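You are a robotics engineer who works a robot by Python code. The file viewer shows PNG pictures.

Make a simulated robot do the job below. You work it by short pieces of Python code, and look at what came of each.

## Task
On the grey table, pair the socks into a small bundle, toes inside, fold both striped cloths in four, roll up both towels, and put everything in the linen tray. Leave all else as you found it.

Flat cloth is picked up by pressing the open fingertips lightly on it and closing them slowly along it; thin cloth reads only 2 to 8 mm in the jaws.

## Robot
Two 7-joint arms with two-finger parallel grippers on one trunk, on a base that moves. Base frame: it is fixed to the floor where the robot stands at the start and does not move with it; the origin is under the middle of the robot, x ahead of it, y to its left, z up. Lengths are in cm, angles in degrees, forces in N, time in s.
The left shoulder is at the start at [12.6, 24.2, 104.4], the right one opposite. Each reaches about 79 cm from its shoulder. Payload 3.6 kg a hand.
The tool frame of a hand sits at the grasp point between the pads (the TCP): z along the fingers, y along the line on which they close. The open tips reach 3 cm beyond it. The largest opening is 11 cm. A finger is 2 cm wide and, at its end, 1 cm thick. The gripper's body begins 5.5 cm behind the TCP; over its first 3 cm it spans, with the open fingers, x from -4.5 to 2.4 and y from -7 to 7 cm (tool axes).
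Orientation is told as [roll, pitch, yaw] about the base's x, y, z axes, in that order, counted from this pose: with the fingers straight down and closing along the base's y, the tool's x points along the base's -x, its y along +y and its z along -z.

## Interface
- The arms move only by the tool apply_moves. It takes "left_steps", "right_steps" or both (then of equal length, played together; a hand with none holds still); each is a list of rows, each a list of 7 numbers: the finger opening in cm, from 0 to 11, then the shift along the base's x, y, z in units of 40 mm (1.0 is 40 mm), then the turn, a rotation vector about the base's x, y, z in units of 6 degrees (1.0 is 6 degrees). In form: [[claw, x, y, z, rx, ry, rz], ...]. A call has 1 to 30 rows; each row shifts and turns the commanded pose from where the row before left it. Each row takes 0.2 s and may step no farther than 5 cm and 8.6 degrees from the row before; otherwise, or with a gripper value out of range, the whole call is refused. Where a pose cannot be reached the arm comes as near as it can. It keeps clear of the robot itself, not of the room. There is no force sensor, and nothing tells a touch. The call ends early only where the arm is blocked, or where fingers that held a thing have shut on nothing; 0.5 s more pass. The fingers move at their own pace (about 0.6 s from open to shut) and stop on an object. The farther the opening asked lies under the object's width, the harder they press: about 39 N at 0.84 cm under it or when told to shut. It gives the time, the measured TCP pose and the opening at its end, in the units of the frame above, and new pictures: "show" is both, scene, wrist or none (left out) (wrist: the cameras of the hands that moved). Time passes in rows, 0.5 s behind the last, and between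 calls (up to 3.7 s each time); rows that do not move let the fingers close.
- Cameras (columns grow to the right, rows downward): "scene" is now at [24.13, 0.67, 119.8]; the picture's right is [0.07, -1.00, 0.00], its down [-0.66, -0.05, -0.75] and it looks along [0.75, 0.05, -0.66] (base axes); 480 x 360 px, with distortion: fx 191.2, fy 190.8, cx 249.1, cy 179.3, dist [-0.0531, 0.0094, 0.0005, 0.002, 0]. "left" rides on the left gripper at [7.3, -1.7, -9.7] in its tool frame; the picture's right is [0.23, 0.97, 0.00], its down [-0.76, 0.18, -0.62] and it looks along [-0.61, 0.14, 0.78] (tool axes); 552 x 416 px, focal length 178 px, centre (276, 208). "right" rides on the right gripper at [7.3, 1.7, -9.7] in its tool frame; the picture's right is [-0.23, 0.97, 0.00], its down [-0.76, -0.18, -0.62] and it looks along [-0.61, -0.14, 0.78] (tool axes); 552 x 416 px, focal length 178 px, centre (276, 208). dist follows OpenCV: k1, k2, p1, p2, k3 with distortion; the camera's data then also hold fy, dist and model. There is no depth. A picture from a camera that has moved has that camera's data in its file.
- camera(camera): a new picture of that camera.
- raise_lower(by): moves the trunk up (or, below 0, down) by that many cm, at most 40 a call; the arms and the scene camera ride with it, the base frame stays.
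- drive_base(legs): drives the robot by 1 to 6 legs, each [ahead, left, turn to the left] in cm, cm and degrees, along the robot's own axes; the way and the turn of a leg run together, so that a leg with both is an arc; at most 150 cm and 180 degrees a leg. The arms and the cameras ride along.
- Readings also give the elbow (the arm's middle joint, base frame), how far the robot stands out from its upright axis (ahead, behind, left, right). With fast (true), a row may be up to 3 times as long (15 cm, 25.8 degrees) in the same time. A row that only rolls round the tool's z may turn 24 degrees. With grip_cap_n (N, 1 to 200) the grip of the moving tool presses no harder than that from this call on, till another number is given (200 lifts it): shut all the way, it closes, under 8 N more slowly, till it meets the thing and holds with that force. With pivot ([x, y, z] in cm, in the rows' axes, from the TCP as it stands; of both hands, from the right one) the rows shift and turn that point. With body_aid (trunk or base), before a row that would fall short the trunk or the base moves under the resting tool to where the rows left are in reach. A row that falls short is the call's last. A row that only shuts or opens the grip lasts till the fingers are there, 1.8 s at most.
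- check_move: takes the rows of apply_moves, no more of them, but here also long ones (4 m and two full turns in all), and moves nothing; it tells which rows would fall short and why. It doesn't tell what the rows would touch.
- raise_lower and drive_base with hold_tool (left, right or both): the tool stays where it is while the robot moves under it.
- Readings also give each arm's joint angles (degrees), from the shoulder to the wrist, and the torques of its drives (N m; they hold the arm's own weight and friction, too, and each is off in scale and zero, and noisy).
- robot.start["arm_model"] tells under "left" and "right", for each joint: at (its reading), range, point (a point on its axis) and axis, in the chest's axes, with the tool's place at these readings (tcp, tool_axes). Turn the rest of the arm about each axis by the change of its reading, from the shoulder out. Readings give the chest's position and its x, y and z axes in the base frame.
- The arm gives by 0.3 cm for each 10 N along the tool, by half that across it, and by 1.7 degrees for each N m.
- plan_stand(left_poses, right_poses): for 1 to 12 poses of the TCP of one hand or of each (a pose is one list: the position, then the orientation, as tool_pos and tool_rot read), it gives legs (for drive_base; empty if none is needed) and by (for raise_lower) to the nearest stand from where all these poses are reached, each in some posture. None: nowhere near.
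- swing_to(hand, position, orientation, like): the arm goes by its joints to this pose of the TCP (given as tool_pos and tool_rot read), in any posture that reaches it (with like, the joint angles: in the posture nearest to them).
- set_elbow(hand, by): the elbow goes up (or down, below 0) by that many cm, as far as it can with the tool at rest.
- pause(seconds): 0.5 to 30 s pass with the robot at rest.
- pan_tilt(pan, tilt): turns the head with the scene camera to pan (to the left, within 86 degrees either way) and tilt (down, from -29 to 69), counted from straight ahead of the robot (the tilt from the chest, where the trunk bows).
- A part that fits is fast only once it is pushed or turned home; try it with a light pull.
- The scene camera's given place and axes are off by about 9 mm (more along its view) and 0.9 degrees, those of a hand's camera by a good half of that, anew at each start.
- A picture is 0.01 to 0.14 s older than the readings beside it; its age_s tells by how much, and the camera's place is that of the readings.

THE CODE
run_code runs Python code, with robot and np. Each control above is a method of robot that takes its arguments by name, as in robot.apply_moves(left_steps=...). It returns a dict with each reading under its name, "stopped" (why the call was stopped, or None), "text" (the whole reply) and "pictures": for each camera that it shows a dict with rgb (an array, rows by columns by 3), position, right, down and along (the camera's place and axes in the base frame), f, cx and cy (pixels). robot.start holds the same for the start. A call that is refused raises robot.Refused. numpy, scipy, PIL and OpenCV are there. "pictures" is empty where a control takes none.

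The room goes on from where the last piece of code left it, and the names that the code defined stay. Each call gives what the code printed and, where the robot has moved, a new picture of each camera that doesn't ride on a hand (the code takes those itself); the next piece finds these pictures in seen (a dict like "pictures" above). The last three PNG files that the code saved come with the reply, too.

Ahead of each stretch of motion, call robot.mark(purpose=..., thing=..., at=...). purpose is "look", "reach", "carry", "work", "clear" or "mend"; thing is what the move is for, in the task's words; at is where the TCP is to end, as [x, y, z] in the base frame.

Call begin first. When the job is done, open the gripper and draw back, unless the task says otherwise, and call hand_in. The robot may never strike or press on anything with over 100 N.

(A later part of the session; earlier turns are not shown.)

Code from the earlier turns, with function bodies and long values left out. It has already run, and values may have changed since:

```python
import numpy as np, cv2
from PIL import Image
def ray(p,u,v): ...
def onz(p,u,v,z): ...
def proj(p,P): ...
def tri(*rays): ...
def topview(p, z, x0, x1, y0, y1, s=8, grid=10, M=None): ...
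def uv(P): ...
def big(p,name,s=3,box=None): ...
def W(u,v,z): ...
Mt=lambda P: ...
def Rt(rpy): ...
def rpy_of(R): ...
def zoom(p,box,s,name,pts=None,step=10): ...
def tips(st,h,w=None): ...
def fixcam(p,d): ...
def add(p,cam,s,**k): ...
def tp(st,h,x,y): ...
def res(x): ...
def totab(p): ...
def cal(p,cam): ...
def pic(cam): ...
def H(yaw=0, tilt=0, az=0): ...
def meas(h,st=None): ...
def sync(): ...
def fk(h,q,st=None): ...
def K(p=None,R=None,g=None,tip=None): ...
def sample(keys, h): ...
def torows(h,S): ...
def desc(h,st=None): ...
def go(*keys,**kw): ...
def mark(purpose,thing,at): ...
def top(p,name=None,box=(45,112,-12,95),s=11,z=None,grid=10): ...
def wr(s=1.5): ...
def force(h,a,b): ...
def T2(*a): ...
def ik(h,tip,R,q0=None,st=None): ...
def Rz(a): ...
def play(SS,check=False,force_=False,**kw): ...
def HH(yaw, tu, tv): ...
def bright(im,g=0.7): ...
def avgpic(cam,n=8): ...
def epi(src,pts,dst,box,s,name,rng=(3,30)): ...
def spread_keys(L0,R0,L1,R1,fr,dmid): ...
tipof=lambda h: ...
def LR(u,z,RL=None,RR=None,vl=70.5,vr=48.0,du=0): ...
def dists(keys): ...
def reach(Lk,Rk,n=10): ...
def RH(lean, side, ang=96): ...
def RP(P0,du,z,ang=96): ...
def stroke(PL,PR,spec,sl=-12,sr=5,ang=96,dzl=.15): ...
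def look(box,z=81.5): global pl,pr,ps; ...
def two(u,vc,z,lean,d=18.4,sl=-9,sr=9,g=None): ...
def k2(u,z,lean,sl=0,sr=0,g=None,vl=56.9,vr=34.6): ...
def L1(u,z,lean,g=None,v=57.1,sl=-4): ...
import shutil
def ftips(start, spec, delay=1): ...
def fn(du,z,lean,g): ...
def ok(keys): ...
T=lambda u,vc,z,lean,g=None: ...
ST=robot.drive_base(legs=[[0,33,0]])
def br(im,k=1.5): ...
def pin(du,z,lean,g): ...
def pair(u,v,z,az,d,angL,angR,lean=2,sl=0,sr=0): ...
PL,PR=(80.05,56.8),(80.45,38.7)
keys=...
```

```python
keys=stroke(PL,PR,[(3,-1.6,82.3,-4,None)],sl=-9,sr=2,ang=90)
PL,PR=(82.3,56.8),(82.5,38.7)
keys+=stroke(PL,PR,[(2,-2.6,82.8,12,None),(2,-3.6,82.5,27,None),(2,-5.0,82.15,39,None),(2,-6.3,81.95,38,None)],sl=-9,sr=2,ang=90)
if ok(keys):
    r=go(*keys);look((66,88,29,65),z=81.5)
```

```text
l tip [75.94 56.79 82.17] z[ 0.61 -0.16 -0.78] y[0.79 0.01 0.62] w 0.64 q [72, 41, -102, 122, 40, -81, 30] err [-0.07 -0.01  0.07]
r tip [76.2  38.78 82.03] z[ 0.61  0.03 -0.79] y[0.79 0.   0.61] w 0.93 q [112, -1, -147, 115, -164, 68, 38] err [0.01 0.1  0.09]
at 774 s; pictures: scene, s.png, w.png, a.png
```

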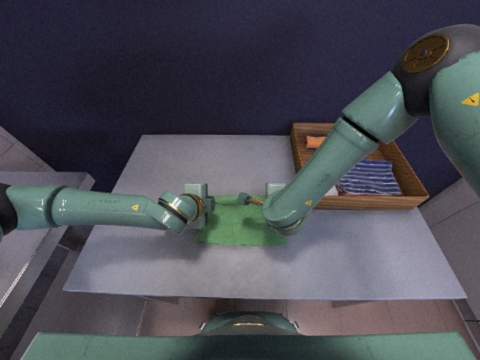

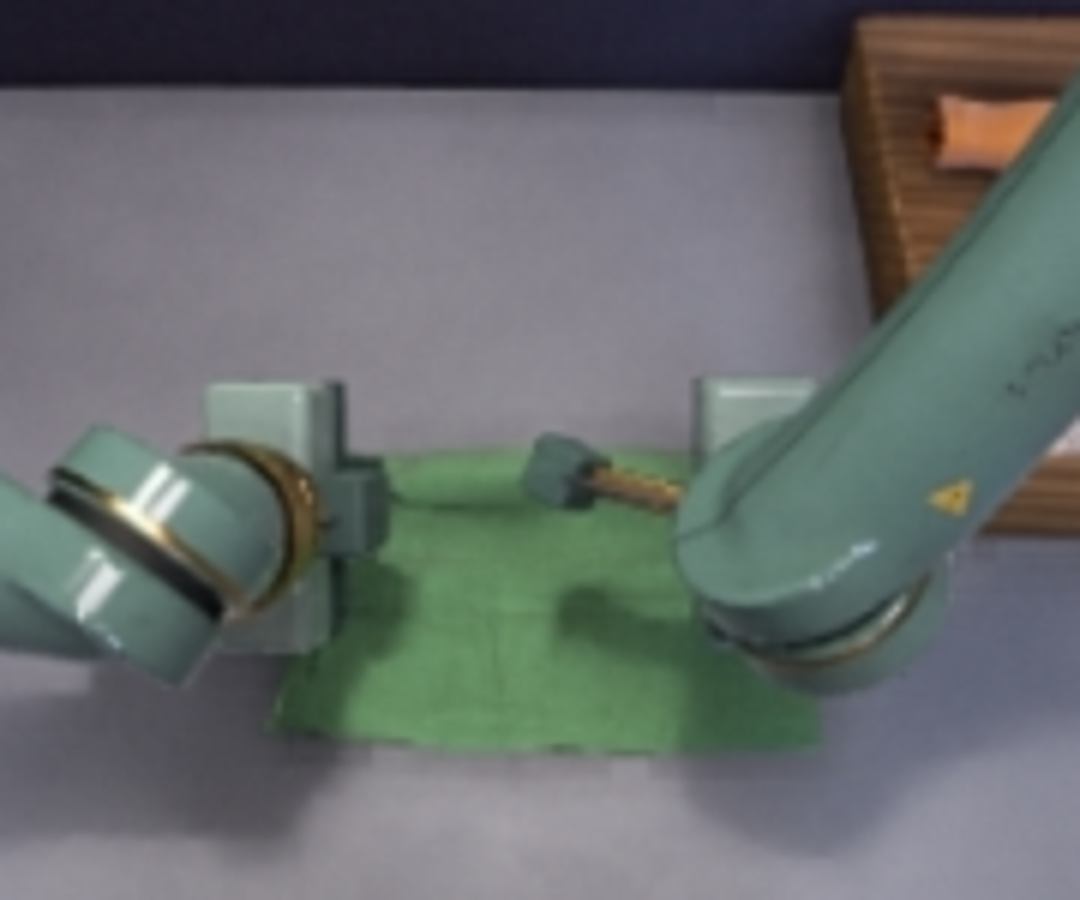

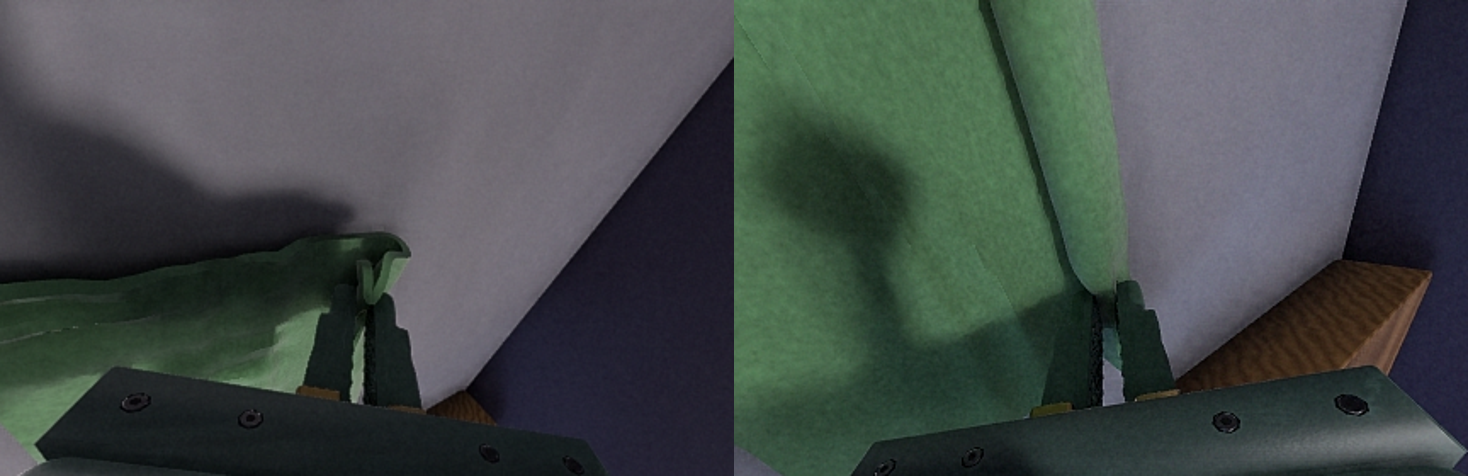

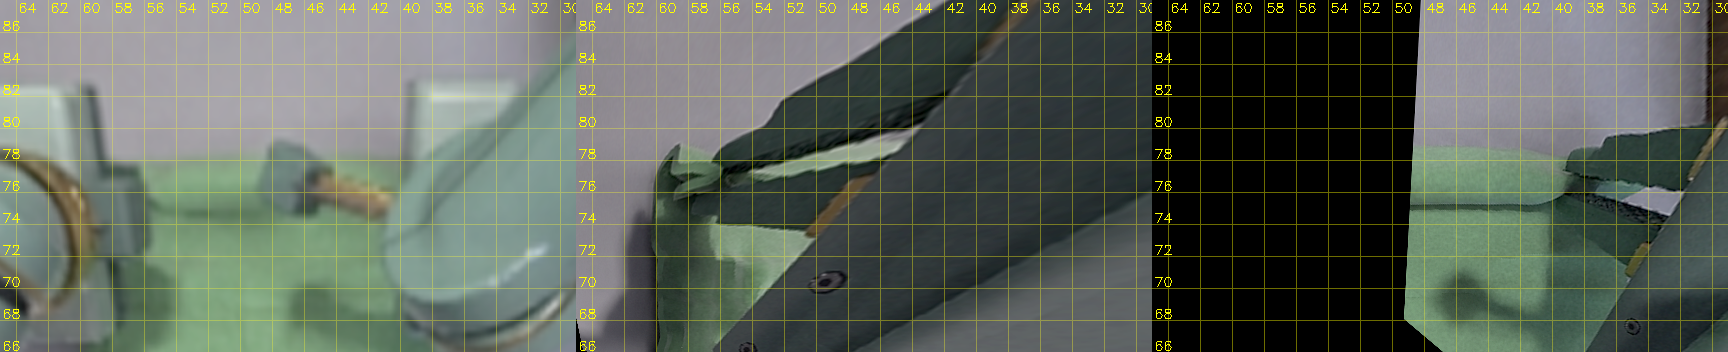

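```python
keys=stroke(PL,PR,[(1,-6.9,81.9,36,0),(2,-7.7,82.05,32,2.2),(2,-9.6,82.25,27,2.7),(2,-10.0,85.0,12,3.8),(3,-7.0,85.6,-12,4.8)],sl=-9,sr=2,ang=90)
if ok(keys):
    r=go(*keys);look((58,84,29,65),z=81.5)
```

```text
l tip [75.23 56.66 85.82] z[-0.21 -0.16 -0.97] y[ 0.98 -0.   -0.21] w 4.76 q [88, 32, -97, 91, 124, -91, -5] err [-0.07 -0.13  0.07]
r tip [75.5  38.69 85.49] z[-0.21  0.04 -0.98] y[ 0.98  0.   -0.21] w 4.78 q [106, 13, -124, 84, -85, 74, -51] err [ 0.   -0.01 -0.11]
at 776 s; pictures: scene, s.png, w.png, a.png
```

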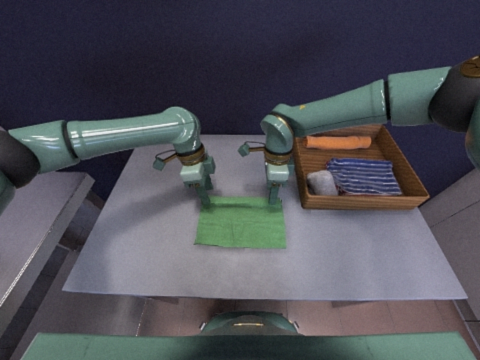

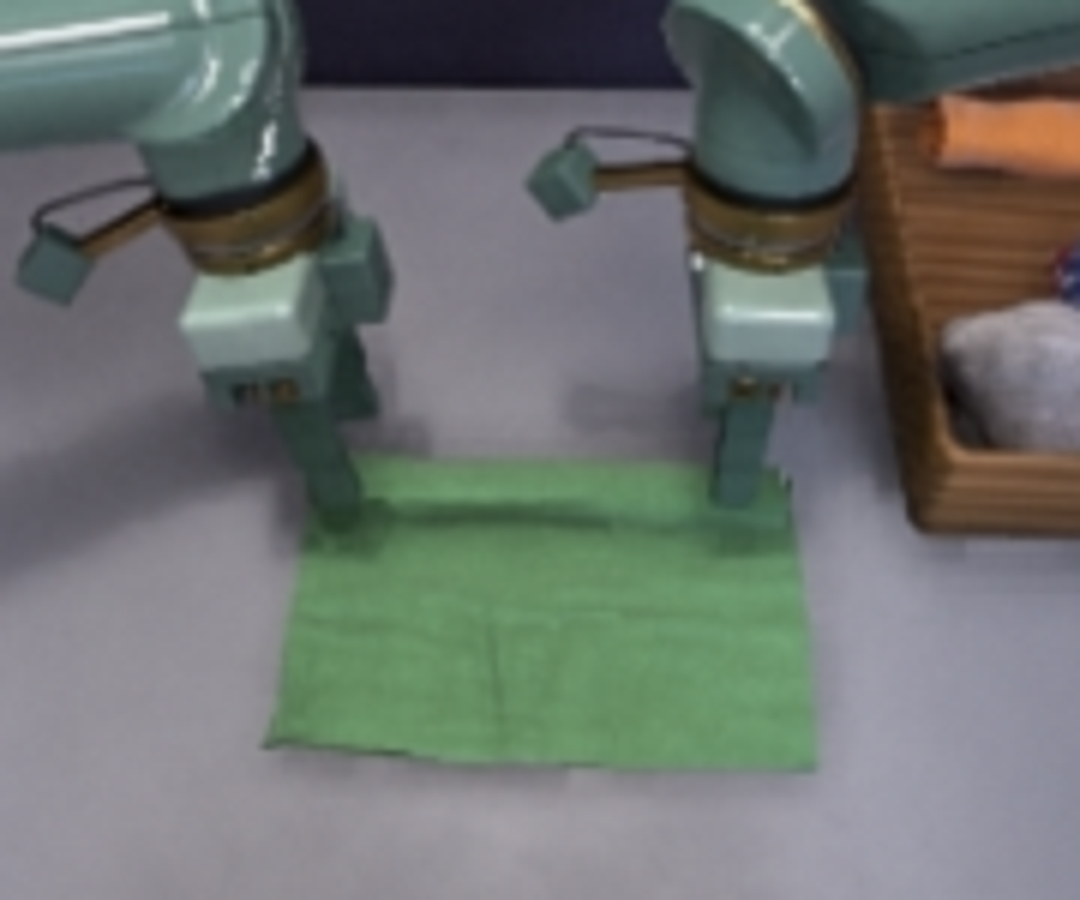

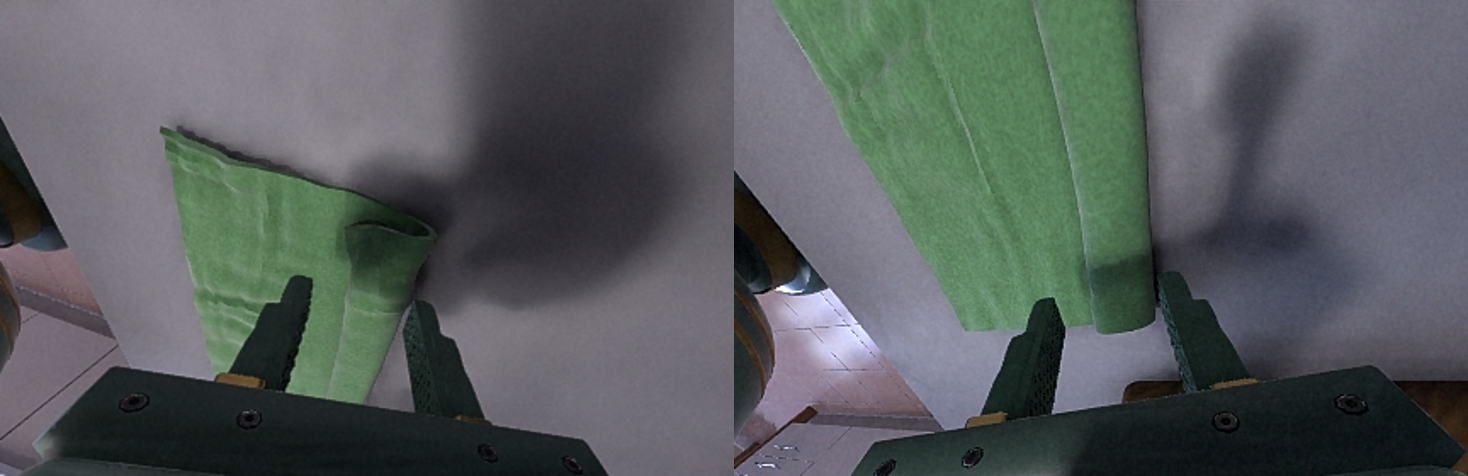

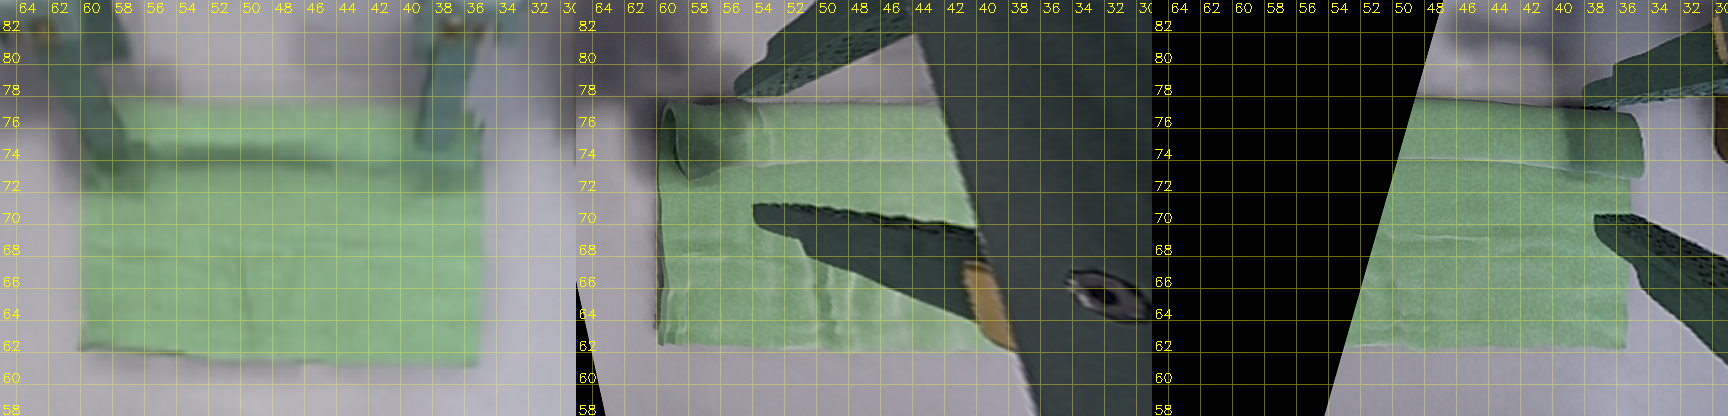

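```python
def rollstroke(PL,PR,ln=-32,bite=2.4,g0=5.0,zt=83.0,ze=82.1,zr=82.2,base=83.0,ang=90,gl=2.5,minw=.6,dl=0):
    s_=np.sin(np.radians(-ln));c0=1.25-g0/2*np.cos(np.radians(ln))
    keys=stroke(PL,PR,[(3,c0+.1,zt+1.7,ln+3,g0),(2,c0,80.32+(g0/2+1)*s_,ln,g0),(5,-bite+.15,80.4+2.1*s_,ln,2.3),(2,-bite,80.45+1.85*s_,ln,0)],sl=-9,sr=2,ang=ang)
    if not ok(keys): return
    r=go(*keys);wr(1.7);shutil.copy('w.png','w0.png')
    if r or min(ST['left_gripper_width'],ST['right_gripper_width'])<minw: print('CHECK GRIP');return
    d=np.hypot(PL[0]-PR[0],PL[1]-PR[1]);vc=(PL[1]+PR[1])/2
    keys=stroke(PL,PR,[(1,-bite,80.8+1.85*s_,ln+4,0),(2,-bite+1.0,zt-.5,ln+20,0)],sl=-9,sr=2,ang=ang)
    QL,QR=(base+dl,vc+d/2),(base,vc-d/2)
    keys+=stroke(QL,QR,[(4,-2.8,zt,16,None),(2,-4.2,zt-.2,30,None),(2,-5.8,ze+.3,39,None),(2,-7.4,ze,36,None)],sl=-9,sr=2,ang=90)
    if not ok(keys): return
    r=go(*keys);wr(1.7);shutil.copy('w.png','w1.png')
    if r: return
    keys=stroke(QL,QR,[(2,-8.3,zr-.1,32,gl),(3,-10.8,zr,26,gl+.5),(2,-11.3,zr+2.9,12,4.2),(3,-8.0,zr+3.6,-12,5.3)],sl=-9,sr=2,ang=90)
    if not ok(keys): return
    r=go(*keys);look((58,84,29,65),z=81.6)
    Image.fromarray(np.vstack([np.array(Image.open(f))[100:400] for f in('w0.png','w1.png','w.png')])).save('w.png')
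mark('work','green towel',(74,47.7,84.5))
rollstroke((77.6,56.7),(77.3,38.7),ln=-31,bite=2.5,g0=5.0,zt=82.9,ze=82.0,zr=82.15)
```

```text
l tip [75.02 56.63 81.62] z[-0.51 -0.16 -0.85] y[ 0.86  0.   -0.51] w 1.10 q [82, 20, -98, 63, 144, -106, -14] err [-0.08 -0.06  0.07]
r tip [74.78 38.71 81.39] z[-0.52  0.04 -0.86] y[ 0.86  0.   -0.52] w 1.36 q [94, 4, -126, 56, -76, 95, -79] err [-0.02  0.01 -0.01]
l tip [75.51 56.69 82.27] z[ 0.58 -0.16 -0.8 ] y[0.81 0.   0.59] w 1.04 q [74, 41, -102, 123, 44, -81, 28] err [-0.1   0.    0.11]
r tip [75.63 38.74 81.96] z[ 0.59  0.04 -0.81] y[0.81 0.   0.59] w 1.22 q [112, 0, -146, 116, -163, 67, 37] err [ 0.02  0.04 -0.05]
l tip [74.94 56.6  85.99] z[-0.2  -0.16 -0.97] y[ 0.98 -0.   -0.21] w 5.34 q [89, 32, -97, 92, 123, -90, -4] err [-0.06 -0.1   0.09]
r tip [75.05 38.79 85.77] z[-0.21  0.04 -0.98] y[ 0.98 -0.   -0.21] w 5.31 q [107, 14, -124, 86, -85, 74, -50] err [0.05 0.08 0.02]
at 787 s; pictures: scene, s.png, a.png, w.png
```

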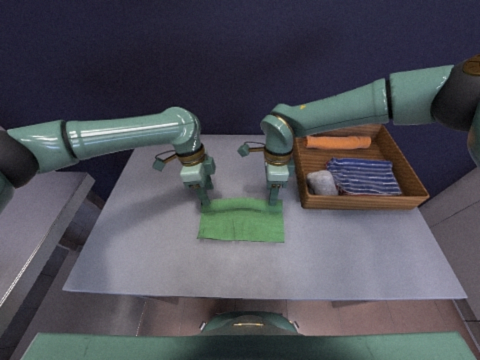

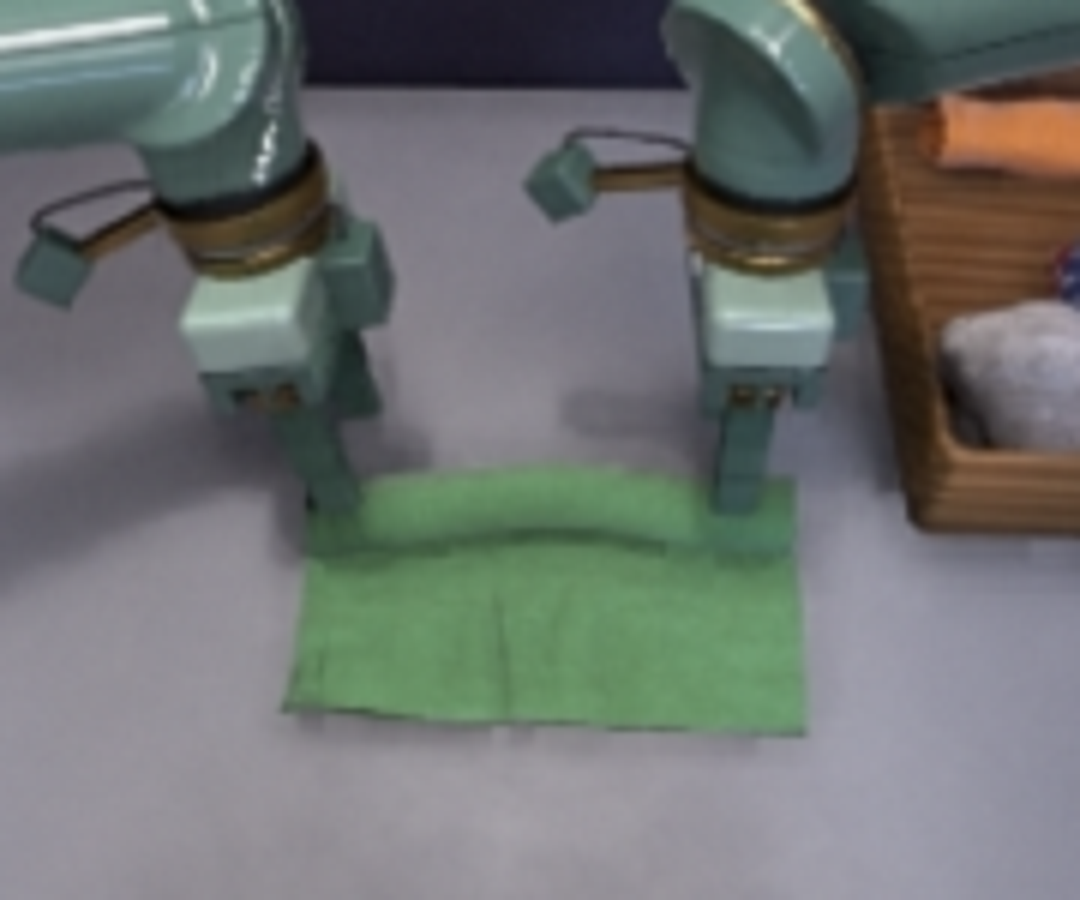

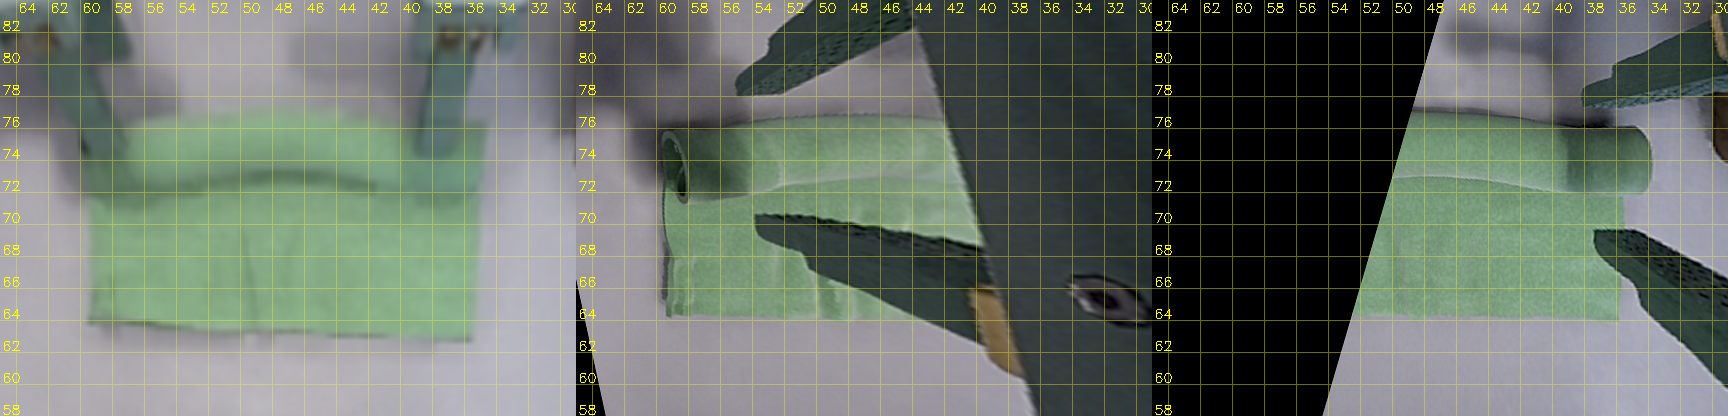

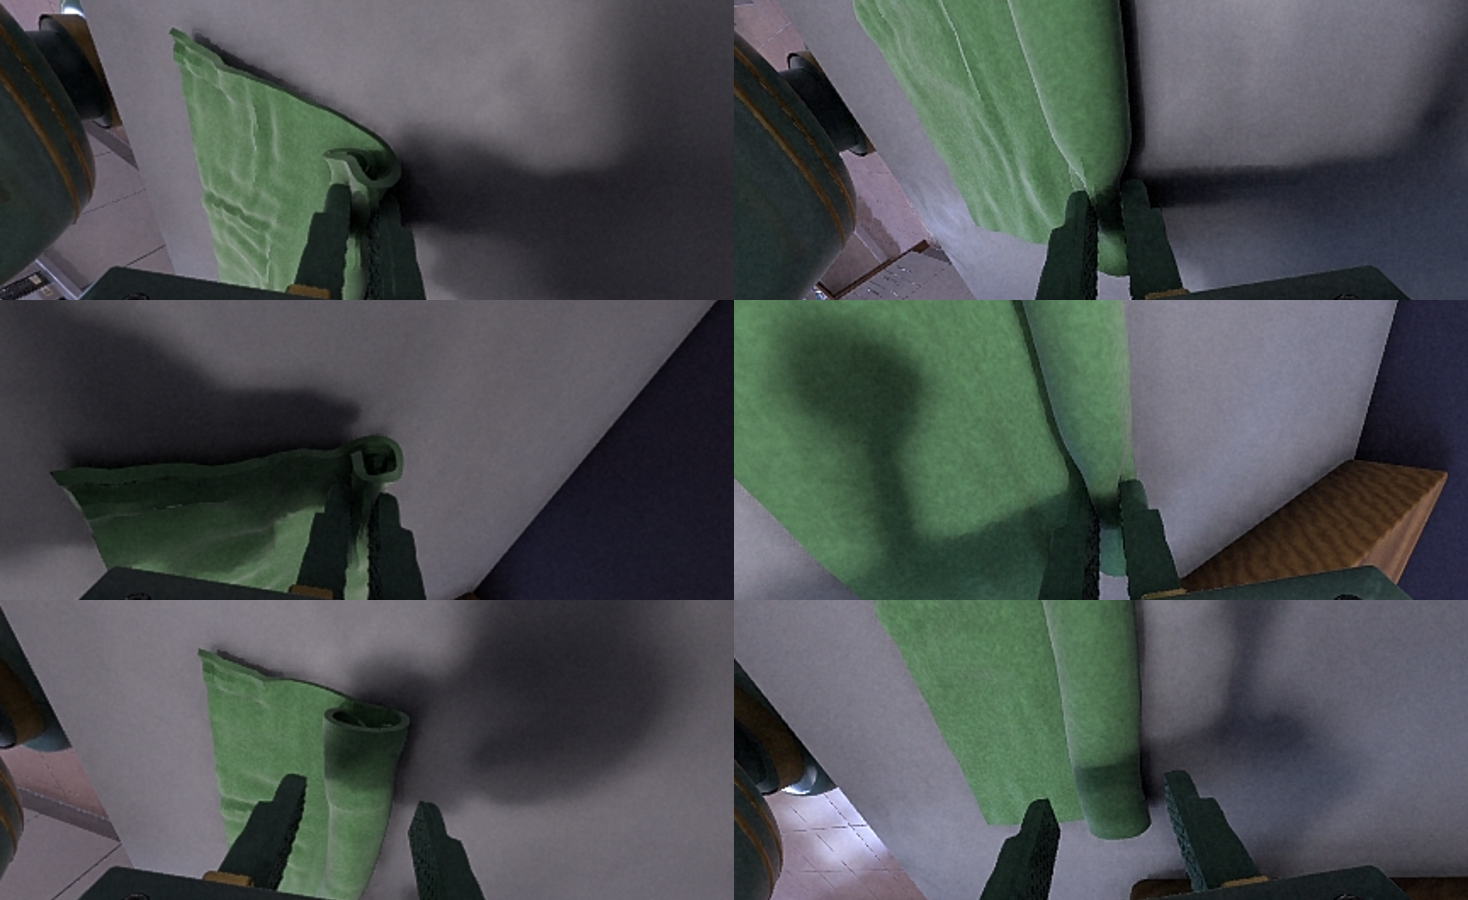

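```python
rollstroke((76.0,55.5),(76.3,39.9),ln=-34,bite=2.7,g0=5.4,zt=83.1,ze=82.2,zr=82.25)
```

```text
l tip [73.24 55.45 81.69] z[-0.55 -0.16 -0.82] y[ 0.83 -0.   -0.56] w 1.77 q [82, 19, -99, 64, 147, -107, -12] err [-0.07 -0.04  0.06]
r tip [73.66 40.01 81.47] z[-0.56  0.04 -0.83] y[ 0.83  0.   -0.56] w 1.36 q [93, 2, -126, 53, -75, 98, -81] err [ 0.07  0.11 -0.02]
l tip [75.48 55.4  82.38] z[ 0.58 -0.16 -0.8 ] y[0.81 0.   0.59] w 1.48 q [75, 38, -104, 122, 44, -83, 31] err [-0.13 -0.09  0.02]
r tip [75.67 40.   82.21] z[ 0.59  0.04 -0.81] y[ 0.81 -0.    0.59] w 1.22 q [110, 0, -143, 115, -162, 70, 32] err [0.06 0.1  0.  ]
l tip [74.96 55.41 86.04] z[-0.2  -0.15 -0.97] y[ 0.98  0.   -0.21] w 5.34 q [89, 30, -98, 91, 123, -90, -3] err [-0.05 -0.1   0.04]
r tip [75.09 39.94 85.81] z[-0.21  0.04 -0.98] y[ 0.98  0.   -0.21] w 5.25 q [107, 11, -126, 84, -82, 72, -50] err [ 0.09  0.03 -0.04]
at 797 s; pictures: scene, s.png, a.png, w.png
```

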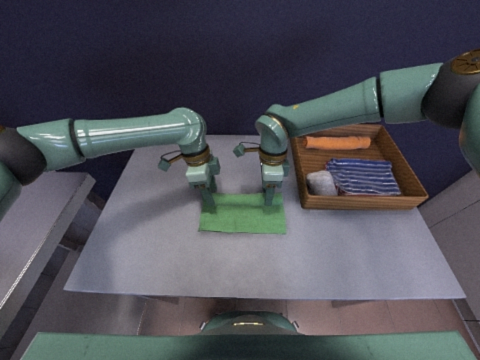

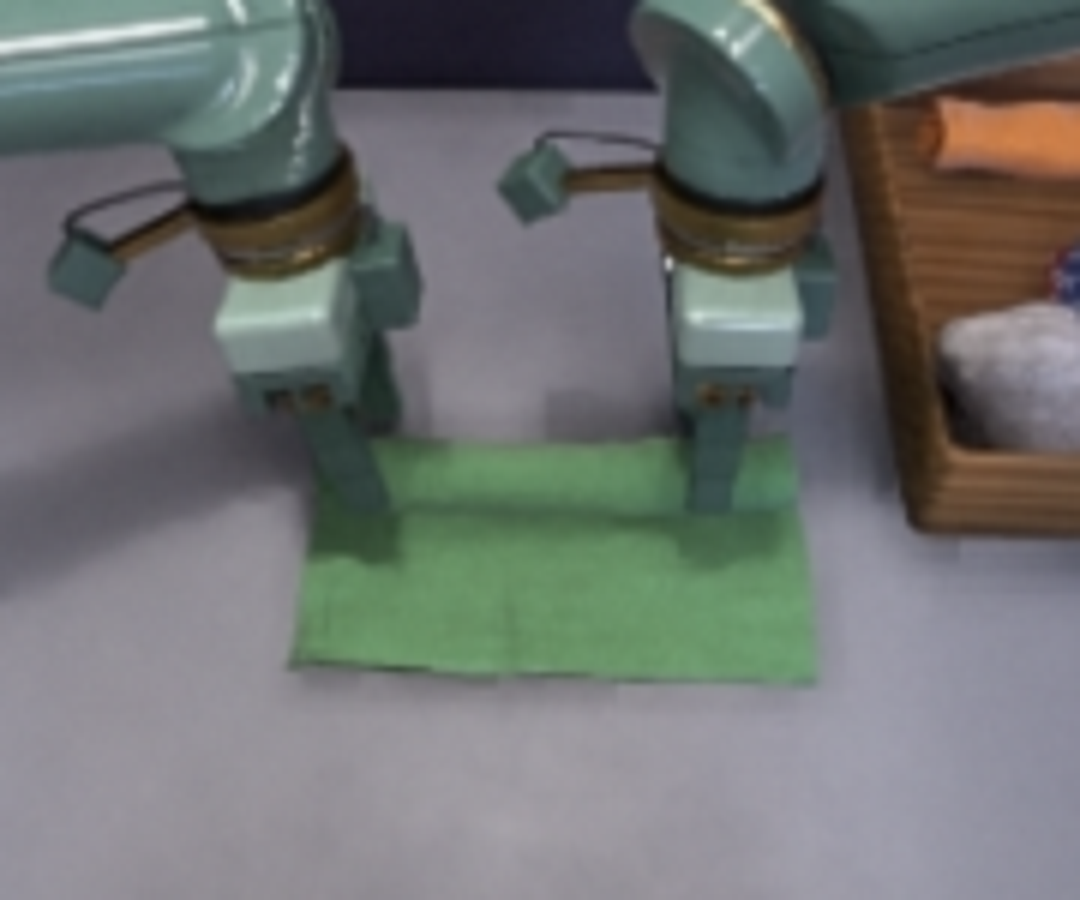

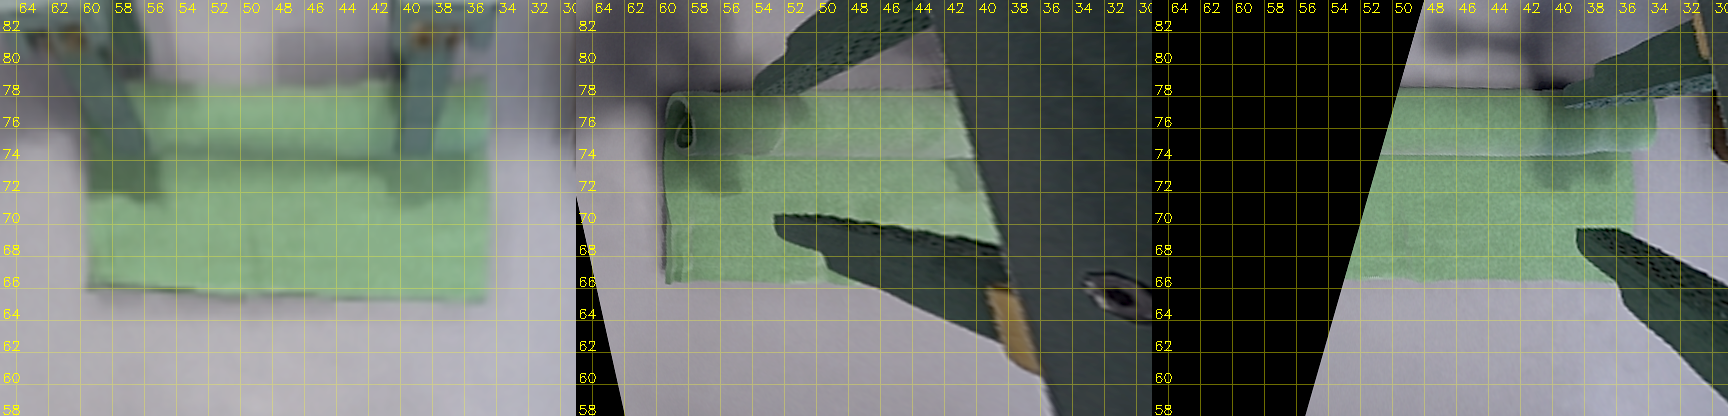

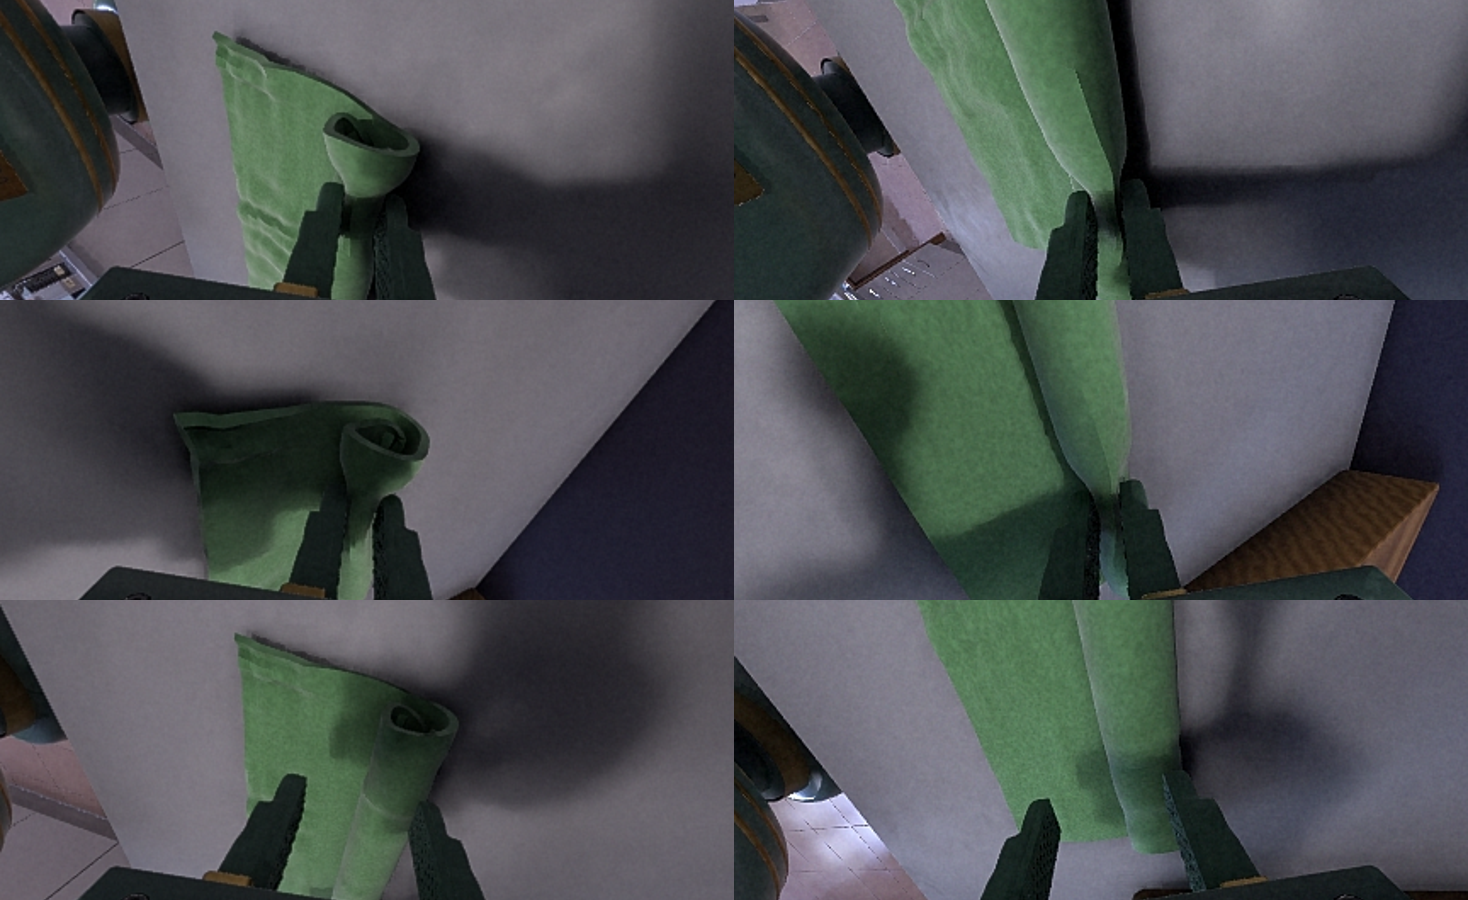

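```python
rollstroke((78.2,56.7),(78.6,38.4),ln=-30,bite=2.15,g0=4.6,zt=83.3,ze=82.3,zr=82.15,base=83.5)
```

```text
l tip [75.93 56.6  81.65] z[-0.49 -0.16 -0.85] y[ 0.87  0.   -0.5 ] w 1.48 q [83, 19, -98, 61, 144, -106, -15] err [-0.12 -0.09  0.12]
r tip [76.5  38.52 81.46] z[-0.5   0.03 -0.86] y[ 0.86  0.   -0.5 ] w 1.30 q [93, 2, -126, 49, -78, 99, -84] err [0.06 0.13 0.08]
l tip [75.98 56.63 82.53] z[ 0.58 -0.16 -0.8 ] y[0.81 0.   0.59] w 1.16 q [75, 41, -102, 122, 45, -82, 29] err [-0.13 -0.07  0.07]
r tip [76.14 38.46 82.31] z[ 0.59  0.04 -0.81] y[0.81 0.   0.59] w 1.13 q [112, 2, -145, 116, -162, 68, 34] err [0.03 0.06 0.  ]
l tip [75.46 56.65 85.91] z[-0.21 -0.16 -0.97] y[ 0.98 -0.   -0.21] w 5.34 q [89, 31, -99, 90, 124, -90, -6] err [-0.03 -0.05  0.01]
r tip [75.61 38.48 85.7 ] z[-0.21  0.04 -0.98] y[ 0.98  0.   -0.21] w 5.31 q [107, 13, -125, 84, -84, 73, -52] err [ 0.11  0.08 -0.05]
at 807 s; pictures: scene, s.png, a.png, w.png
```

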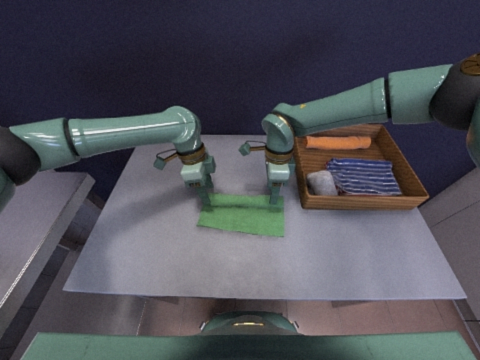

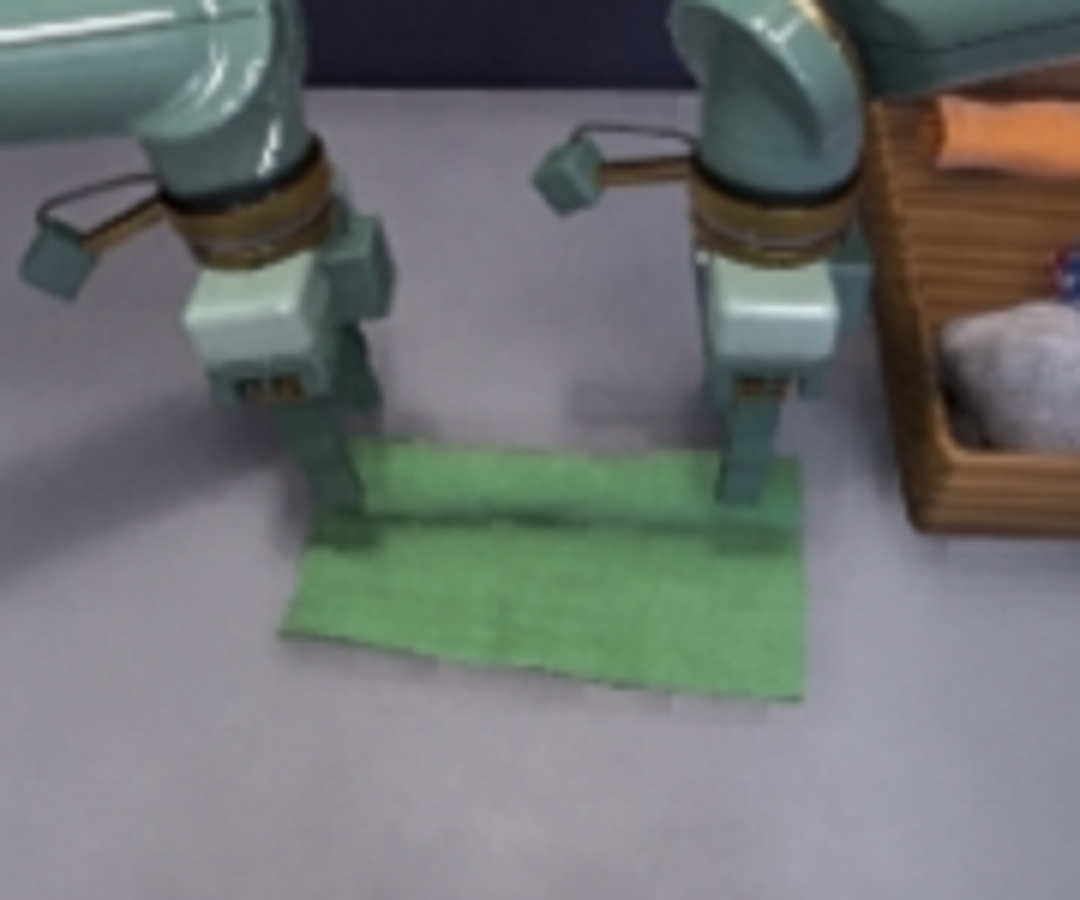

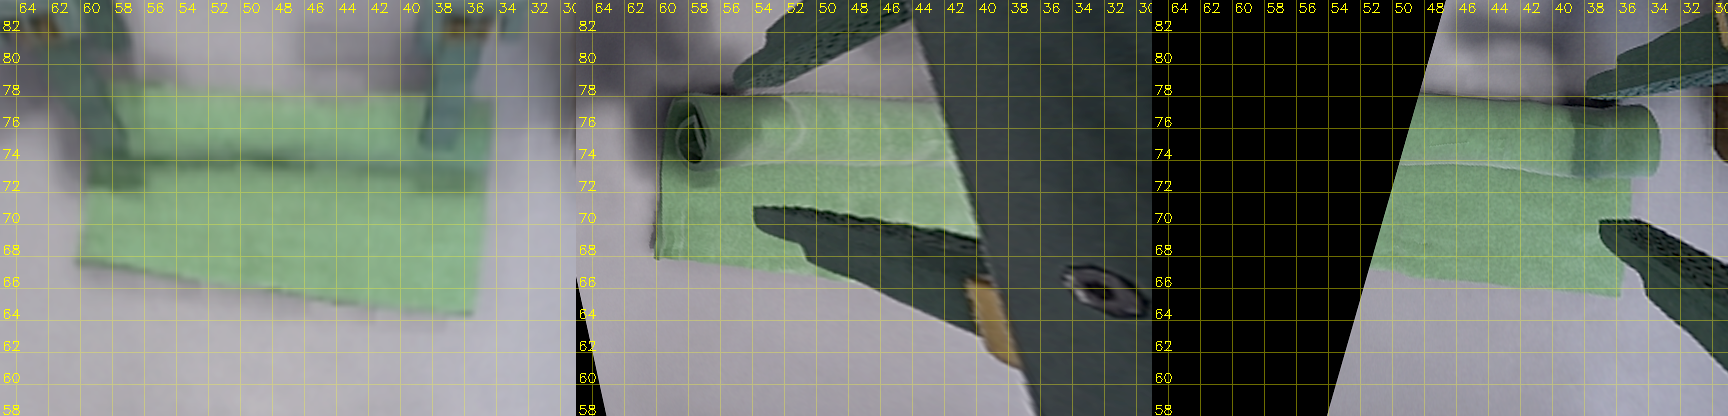

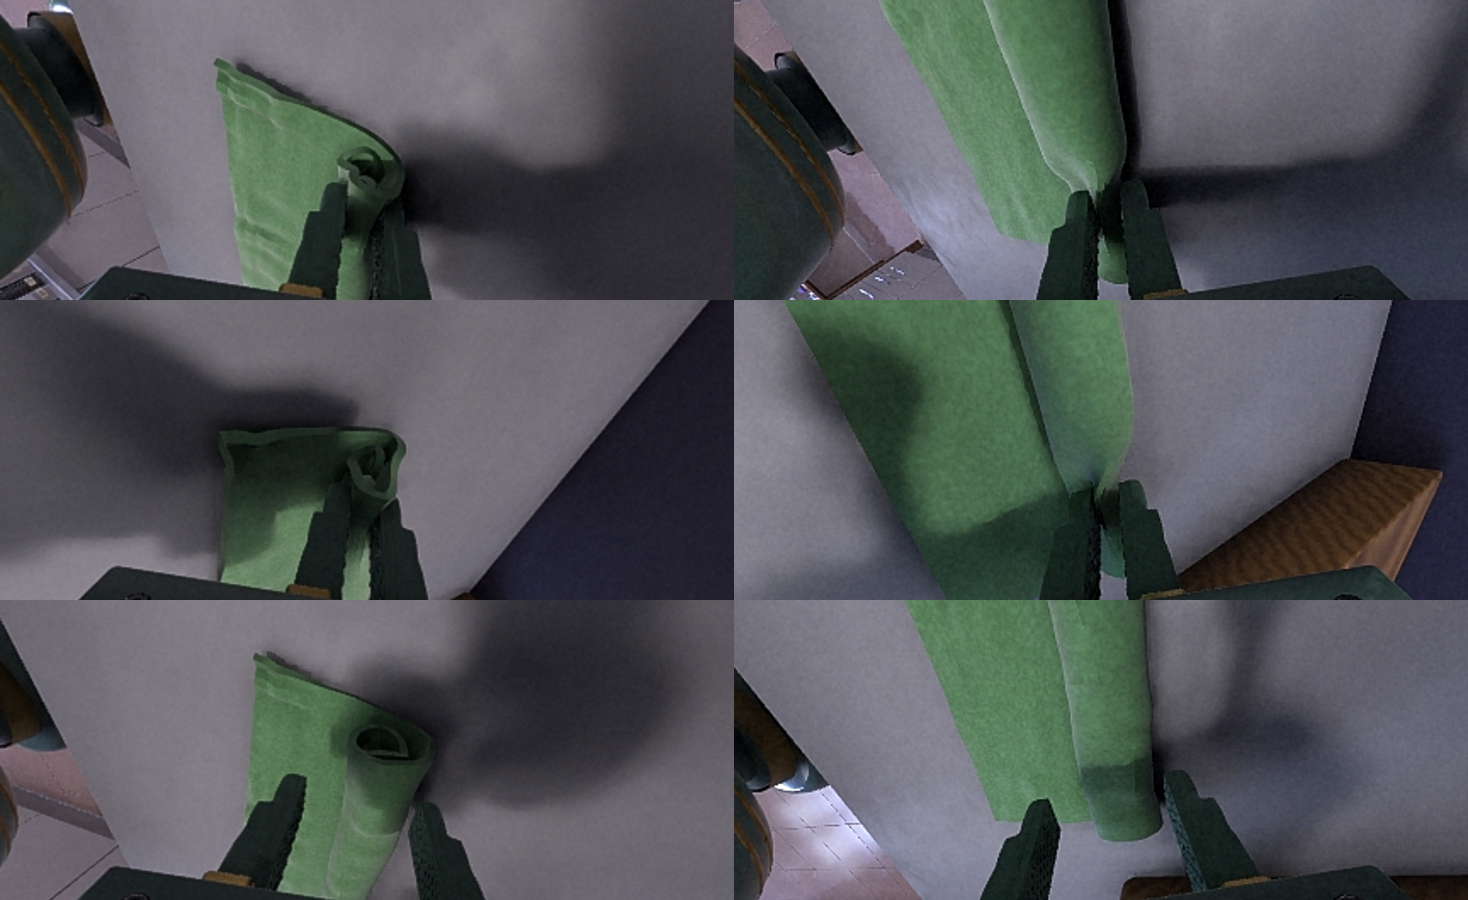

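```python
PL,PR=(78.1,56.2),(77.45,38.4);ang=88
ln=-32;g0=4.9;s_=np.sin(np.radians(-ln));c0=1.2-g0/2*np.cos(np.radians(ln));bite=2.45
keys=stroke(PL,PR,[(3,c0+.1,84.8,ln+3,g0),(2,c0,80.32+(g0/2+1)*s_,ln,g0),(5,-bite+.15,80.35+2.1*s_,ln,2.3),(2,-bite,80.35+1.85*s_,ln,0)],sl=-9,sr=2,ang=ang)
if ok(keys):
    r=go(*keys);look((60,84,29,65),z=81);shutil.copy('w.png','w0.png');shutil.copy('a.png','a0.png')
    print(ST['left_gripper_width'],ST['right_gripper_width'])
    keys=stroke(PL,PR,[(1,-bite,80.8+1.85*s_,ln+4,0),(2,-bite+1.3,82.8,ln+20,0)],sl=-9,sr=2,ang=ang)
    QL,QR=(86.0,56.2),(86.0,38.4)
    keys+=stroke(QL,QR,[(4,-2.8,83.6,18,None),(3,-3.6,83.2,40,None)],sl=-9,sr=2,ang=90)
    if not r and ok(keys):
        r=go(*keys);look((64,88,29,65),z=81)
        Image.fromarray(np.vstack([np.array(Image.open(f))[60:400] for f in('w0.png','w.png')])).save('w.png')
        Image.fromarray(np.vstack([np.array(Image.open(f)) for f in('a0.png','a.png')])).save('a.png')
```

```text
l tip [75.54 56.15 81.63] z[-0.53 -0.14 -0.84] y[ 0.85 -0.03 -0.53] w 1.28 q [83, 16, -100, 57, 147, -109, -16] err [-0.1  -0.13  0.15]
r tip [74.97 38.59 81.37] z[-0.53  0.05 -0.84] y[ 0.84 -0.03 -0.54] w 1.39 q [92, 4, -124, 53, -78, 98, -80] err [-0.02  0.11  0.03]
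1.28 1.39
l tip [82.28 56.14 83.33] z[ 0.63 -0.15 -0.76] y[0.77 0.   0.64] w 0.90 q [77, 37, -101, 112, 44, -74, 22] err [-0.12 -0.07 -0.02]
r tip [82.45 38.49 83.16] z[ 0.64  0.03 -0.77] y[ 0.77 -0.    0.64] w 1.22 q [106, 10, -136, 106, -164, 69, 18] err [ 0.05  0.11 -0.04]
at 813 s; pictures: scene, s.png, w.png, a.png
```

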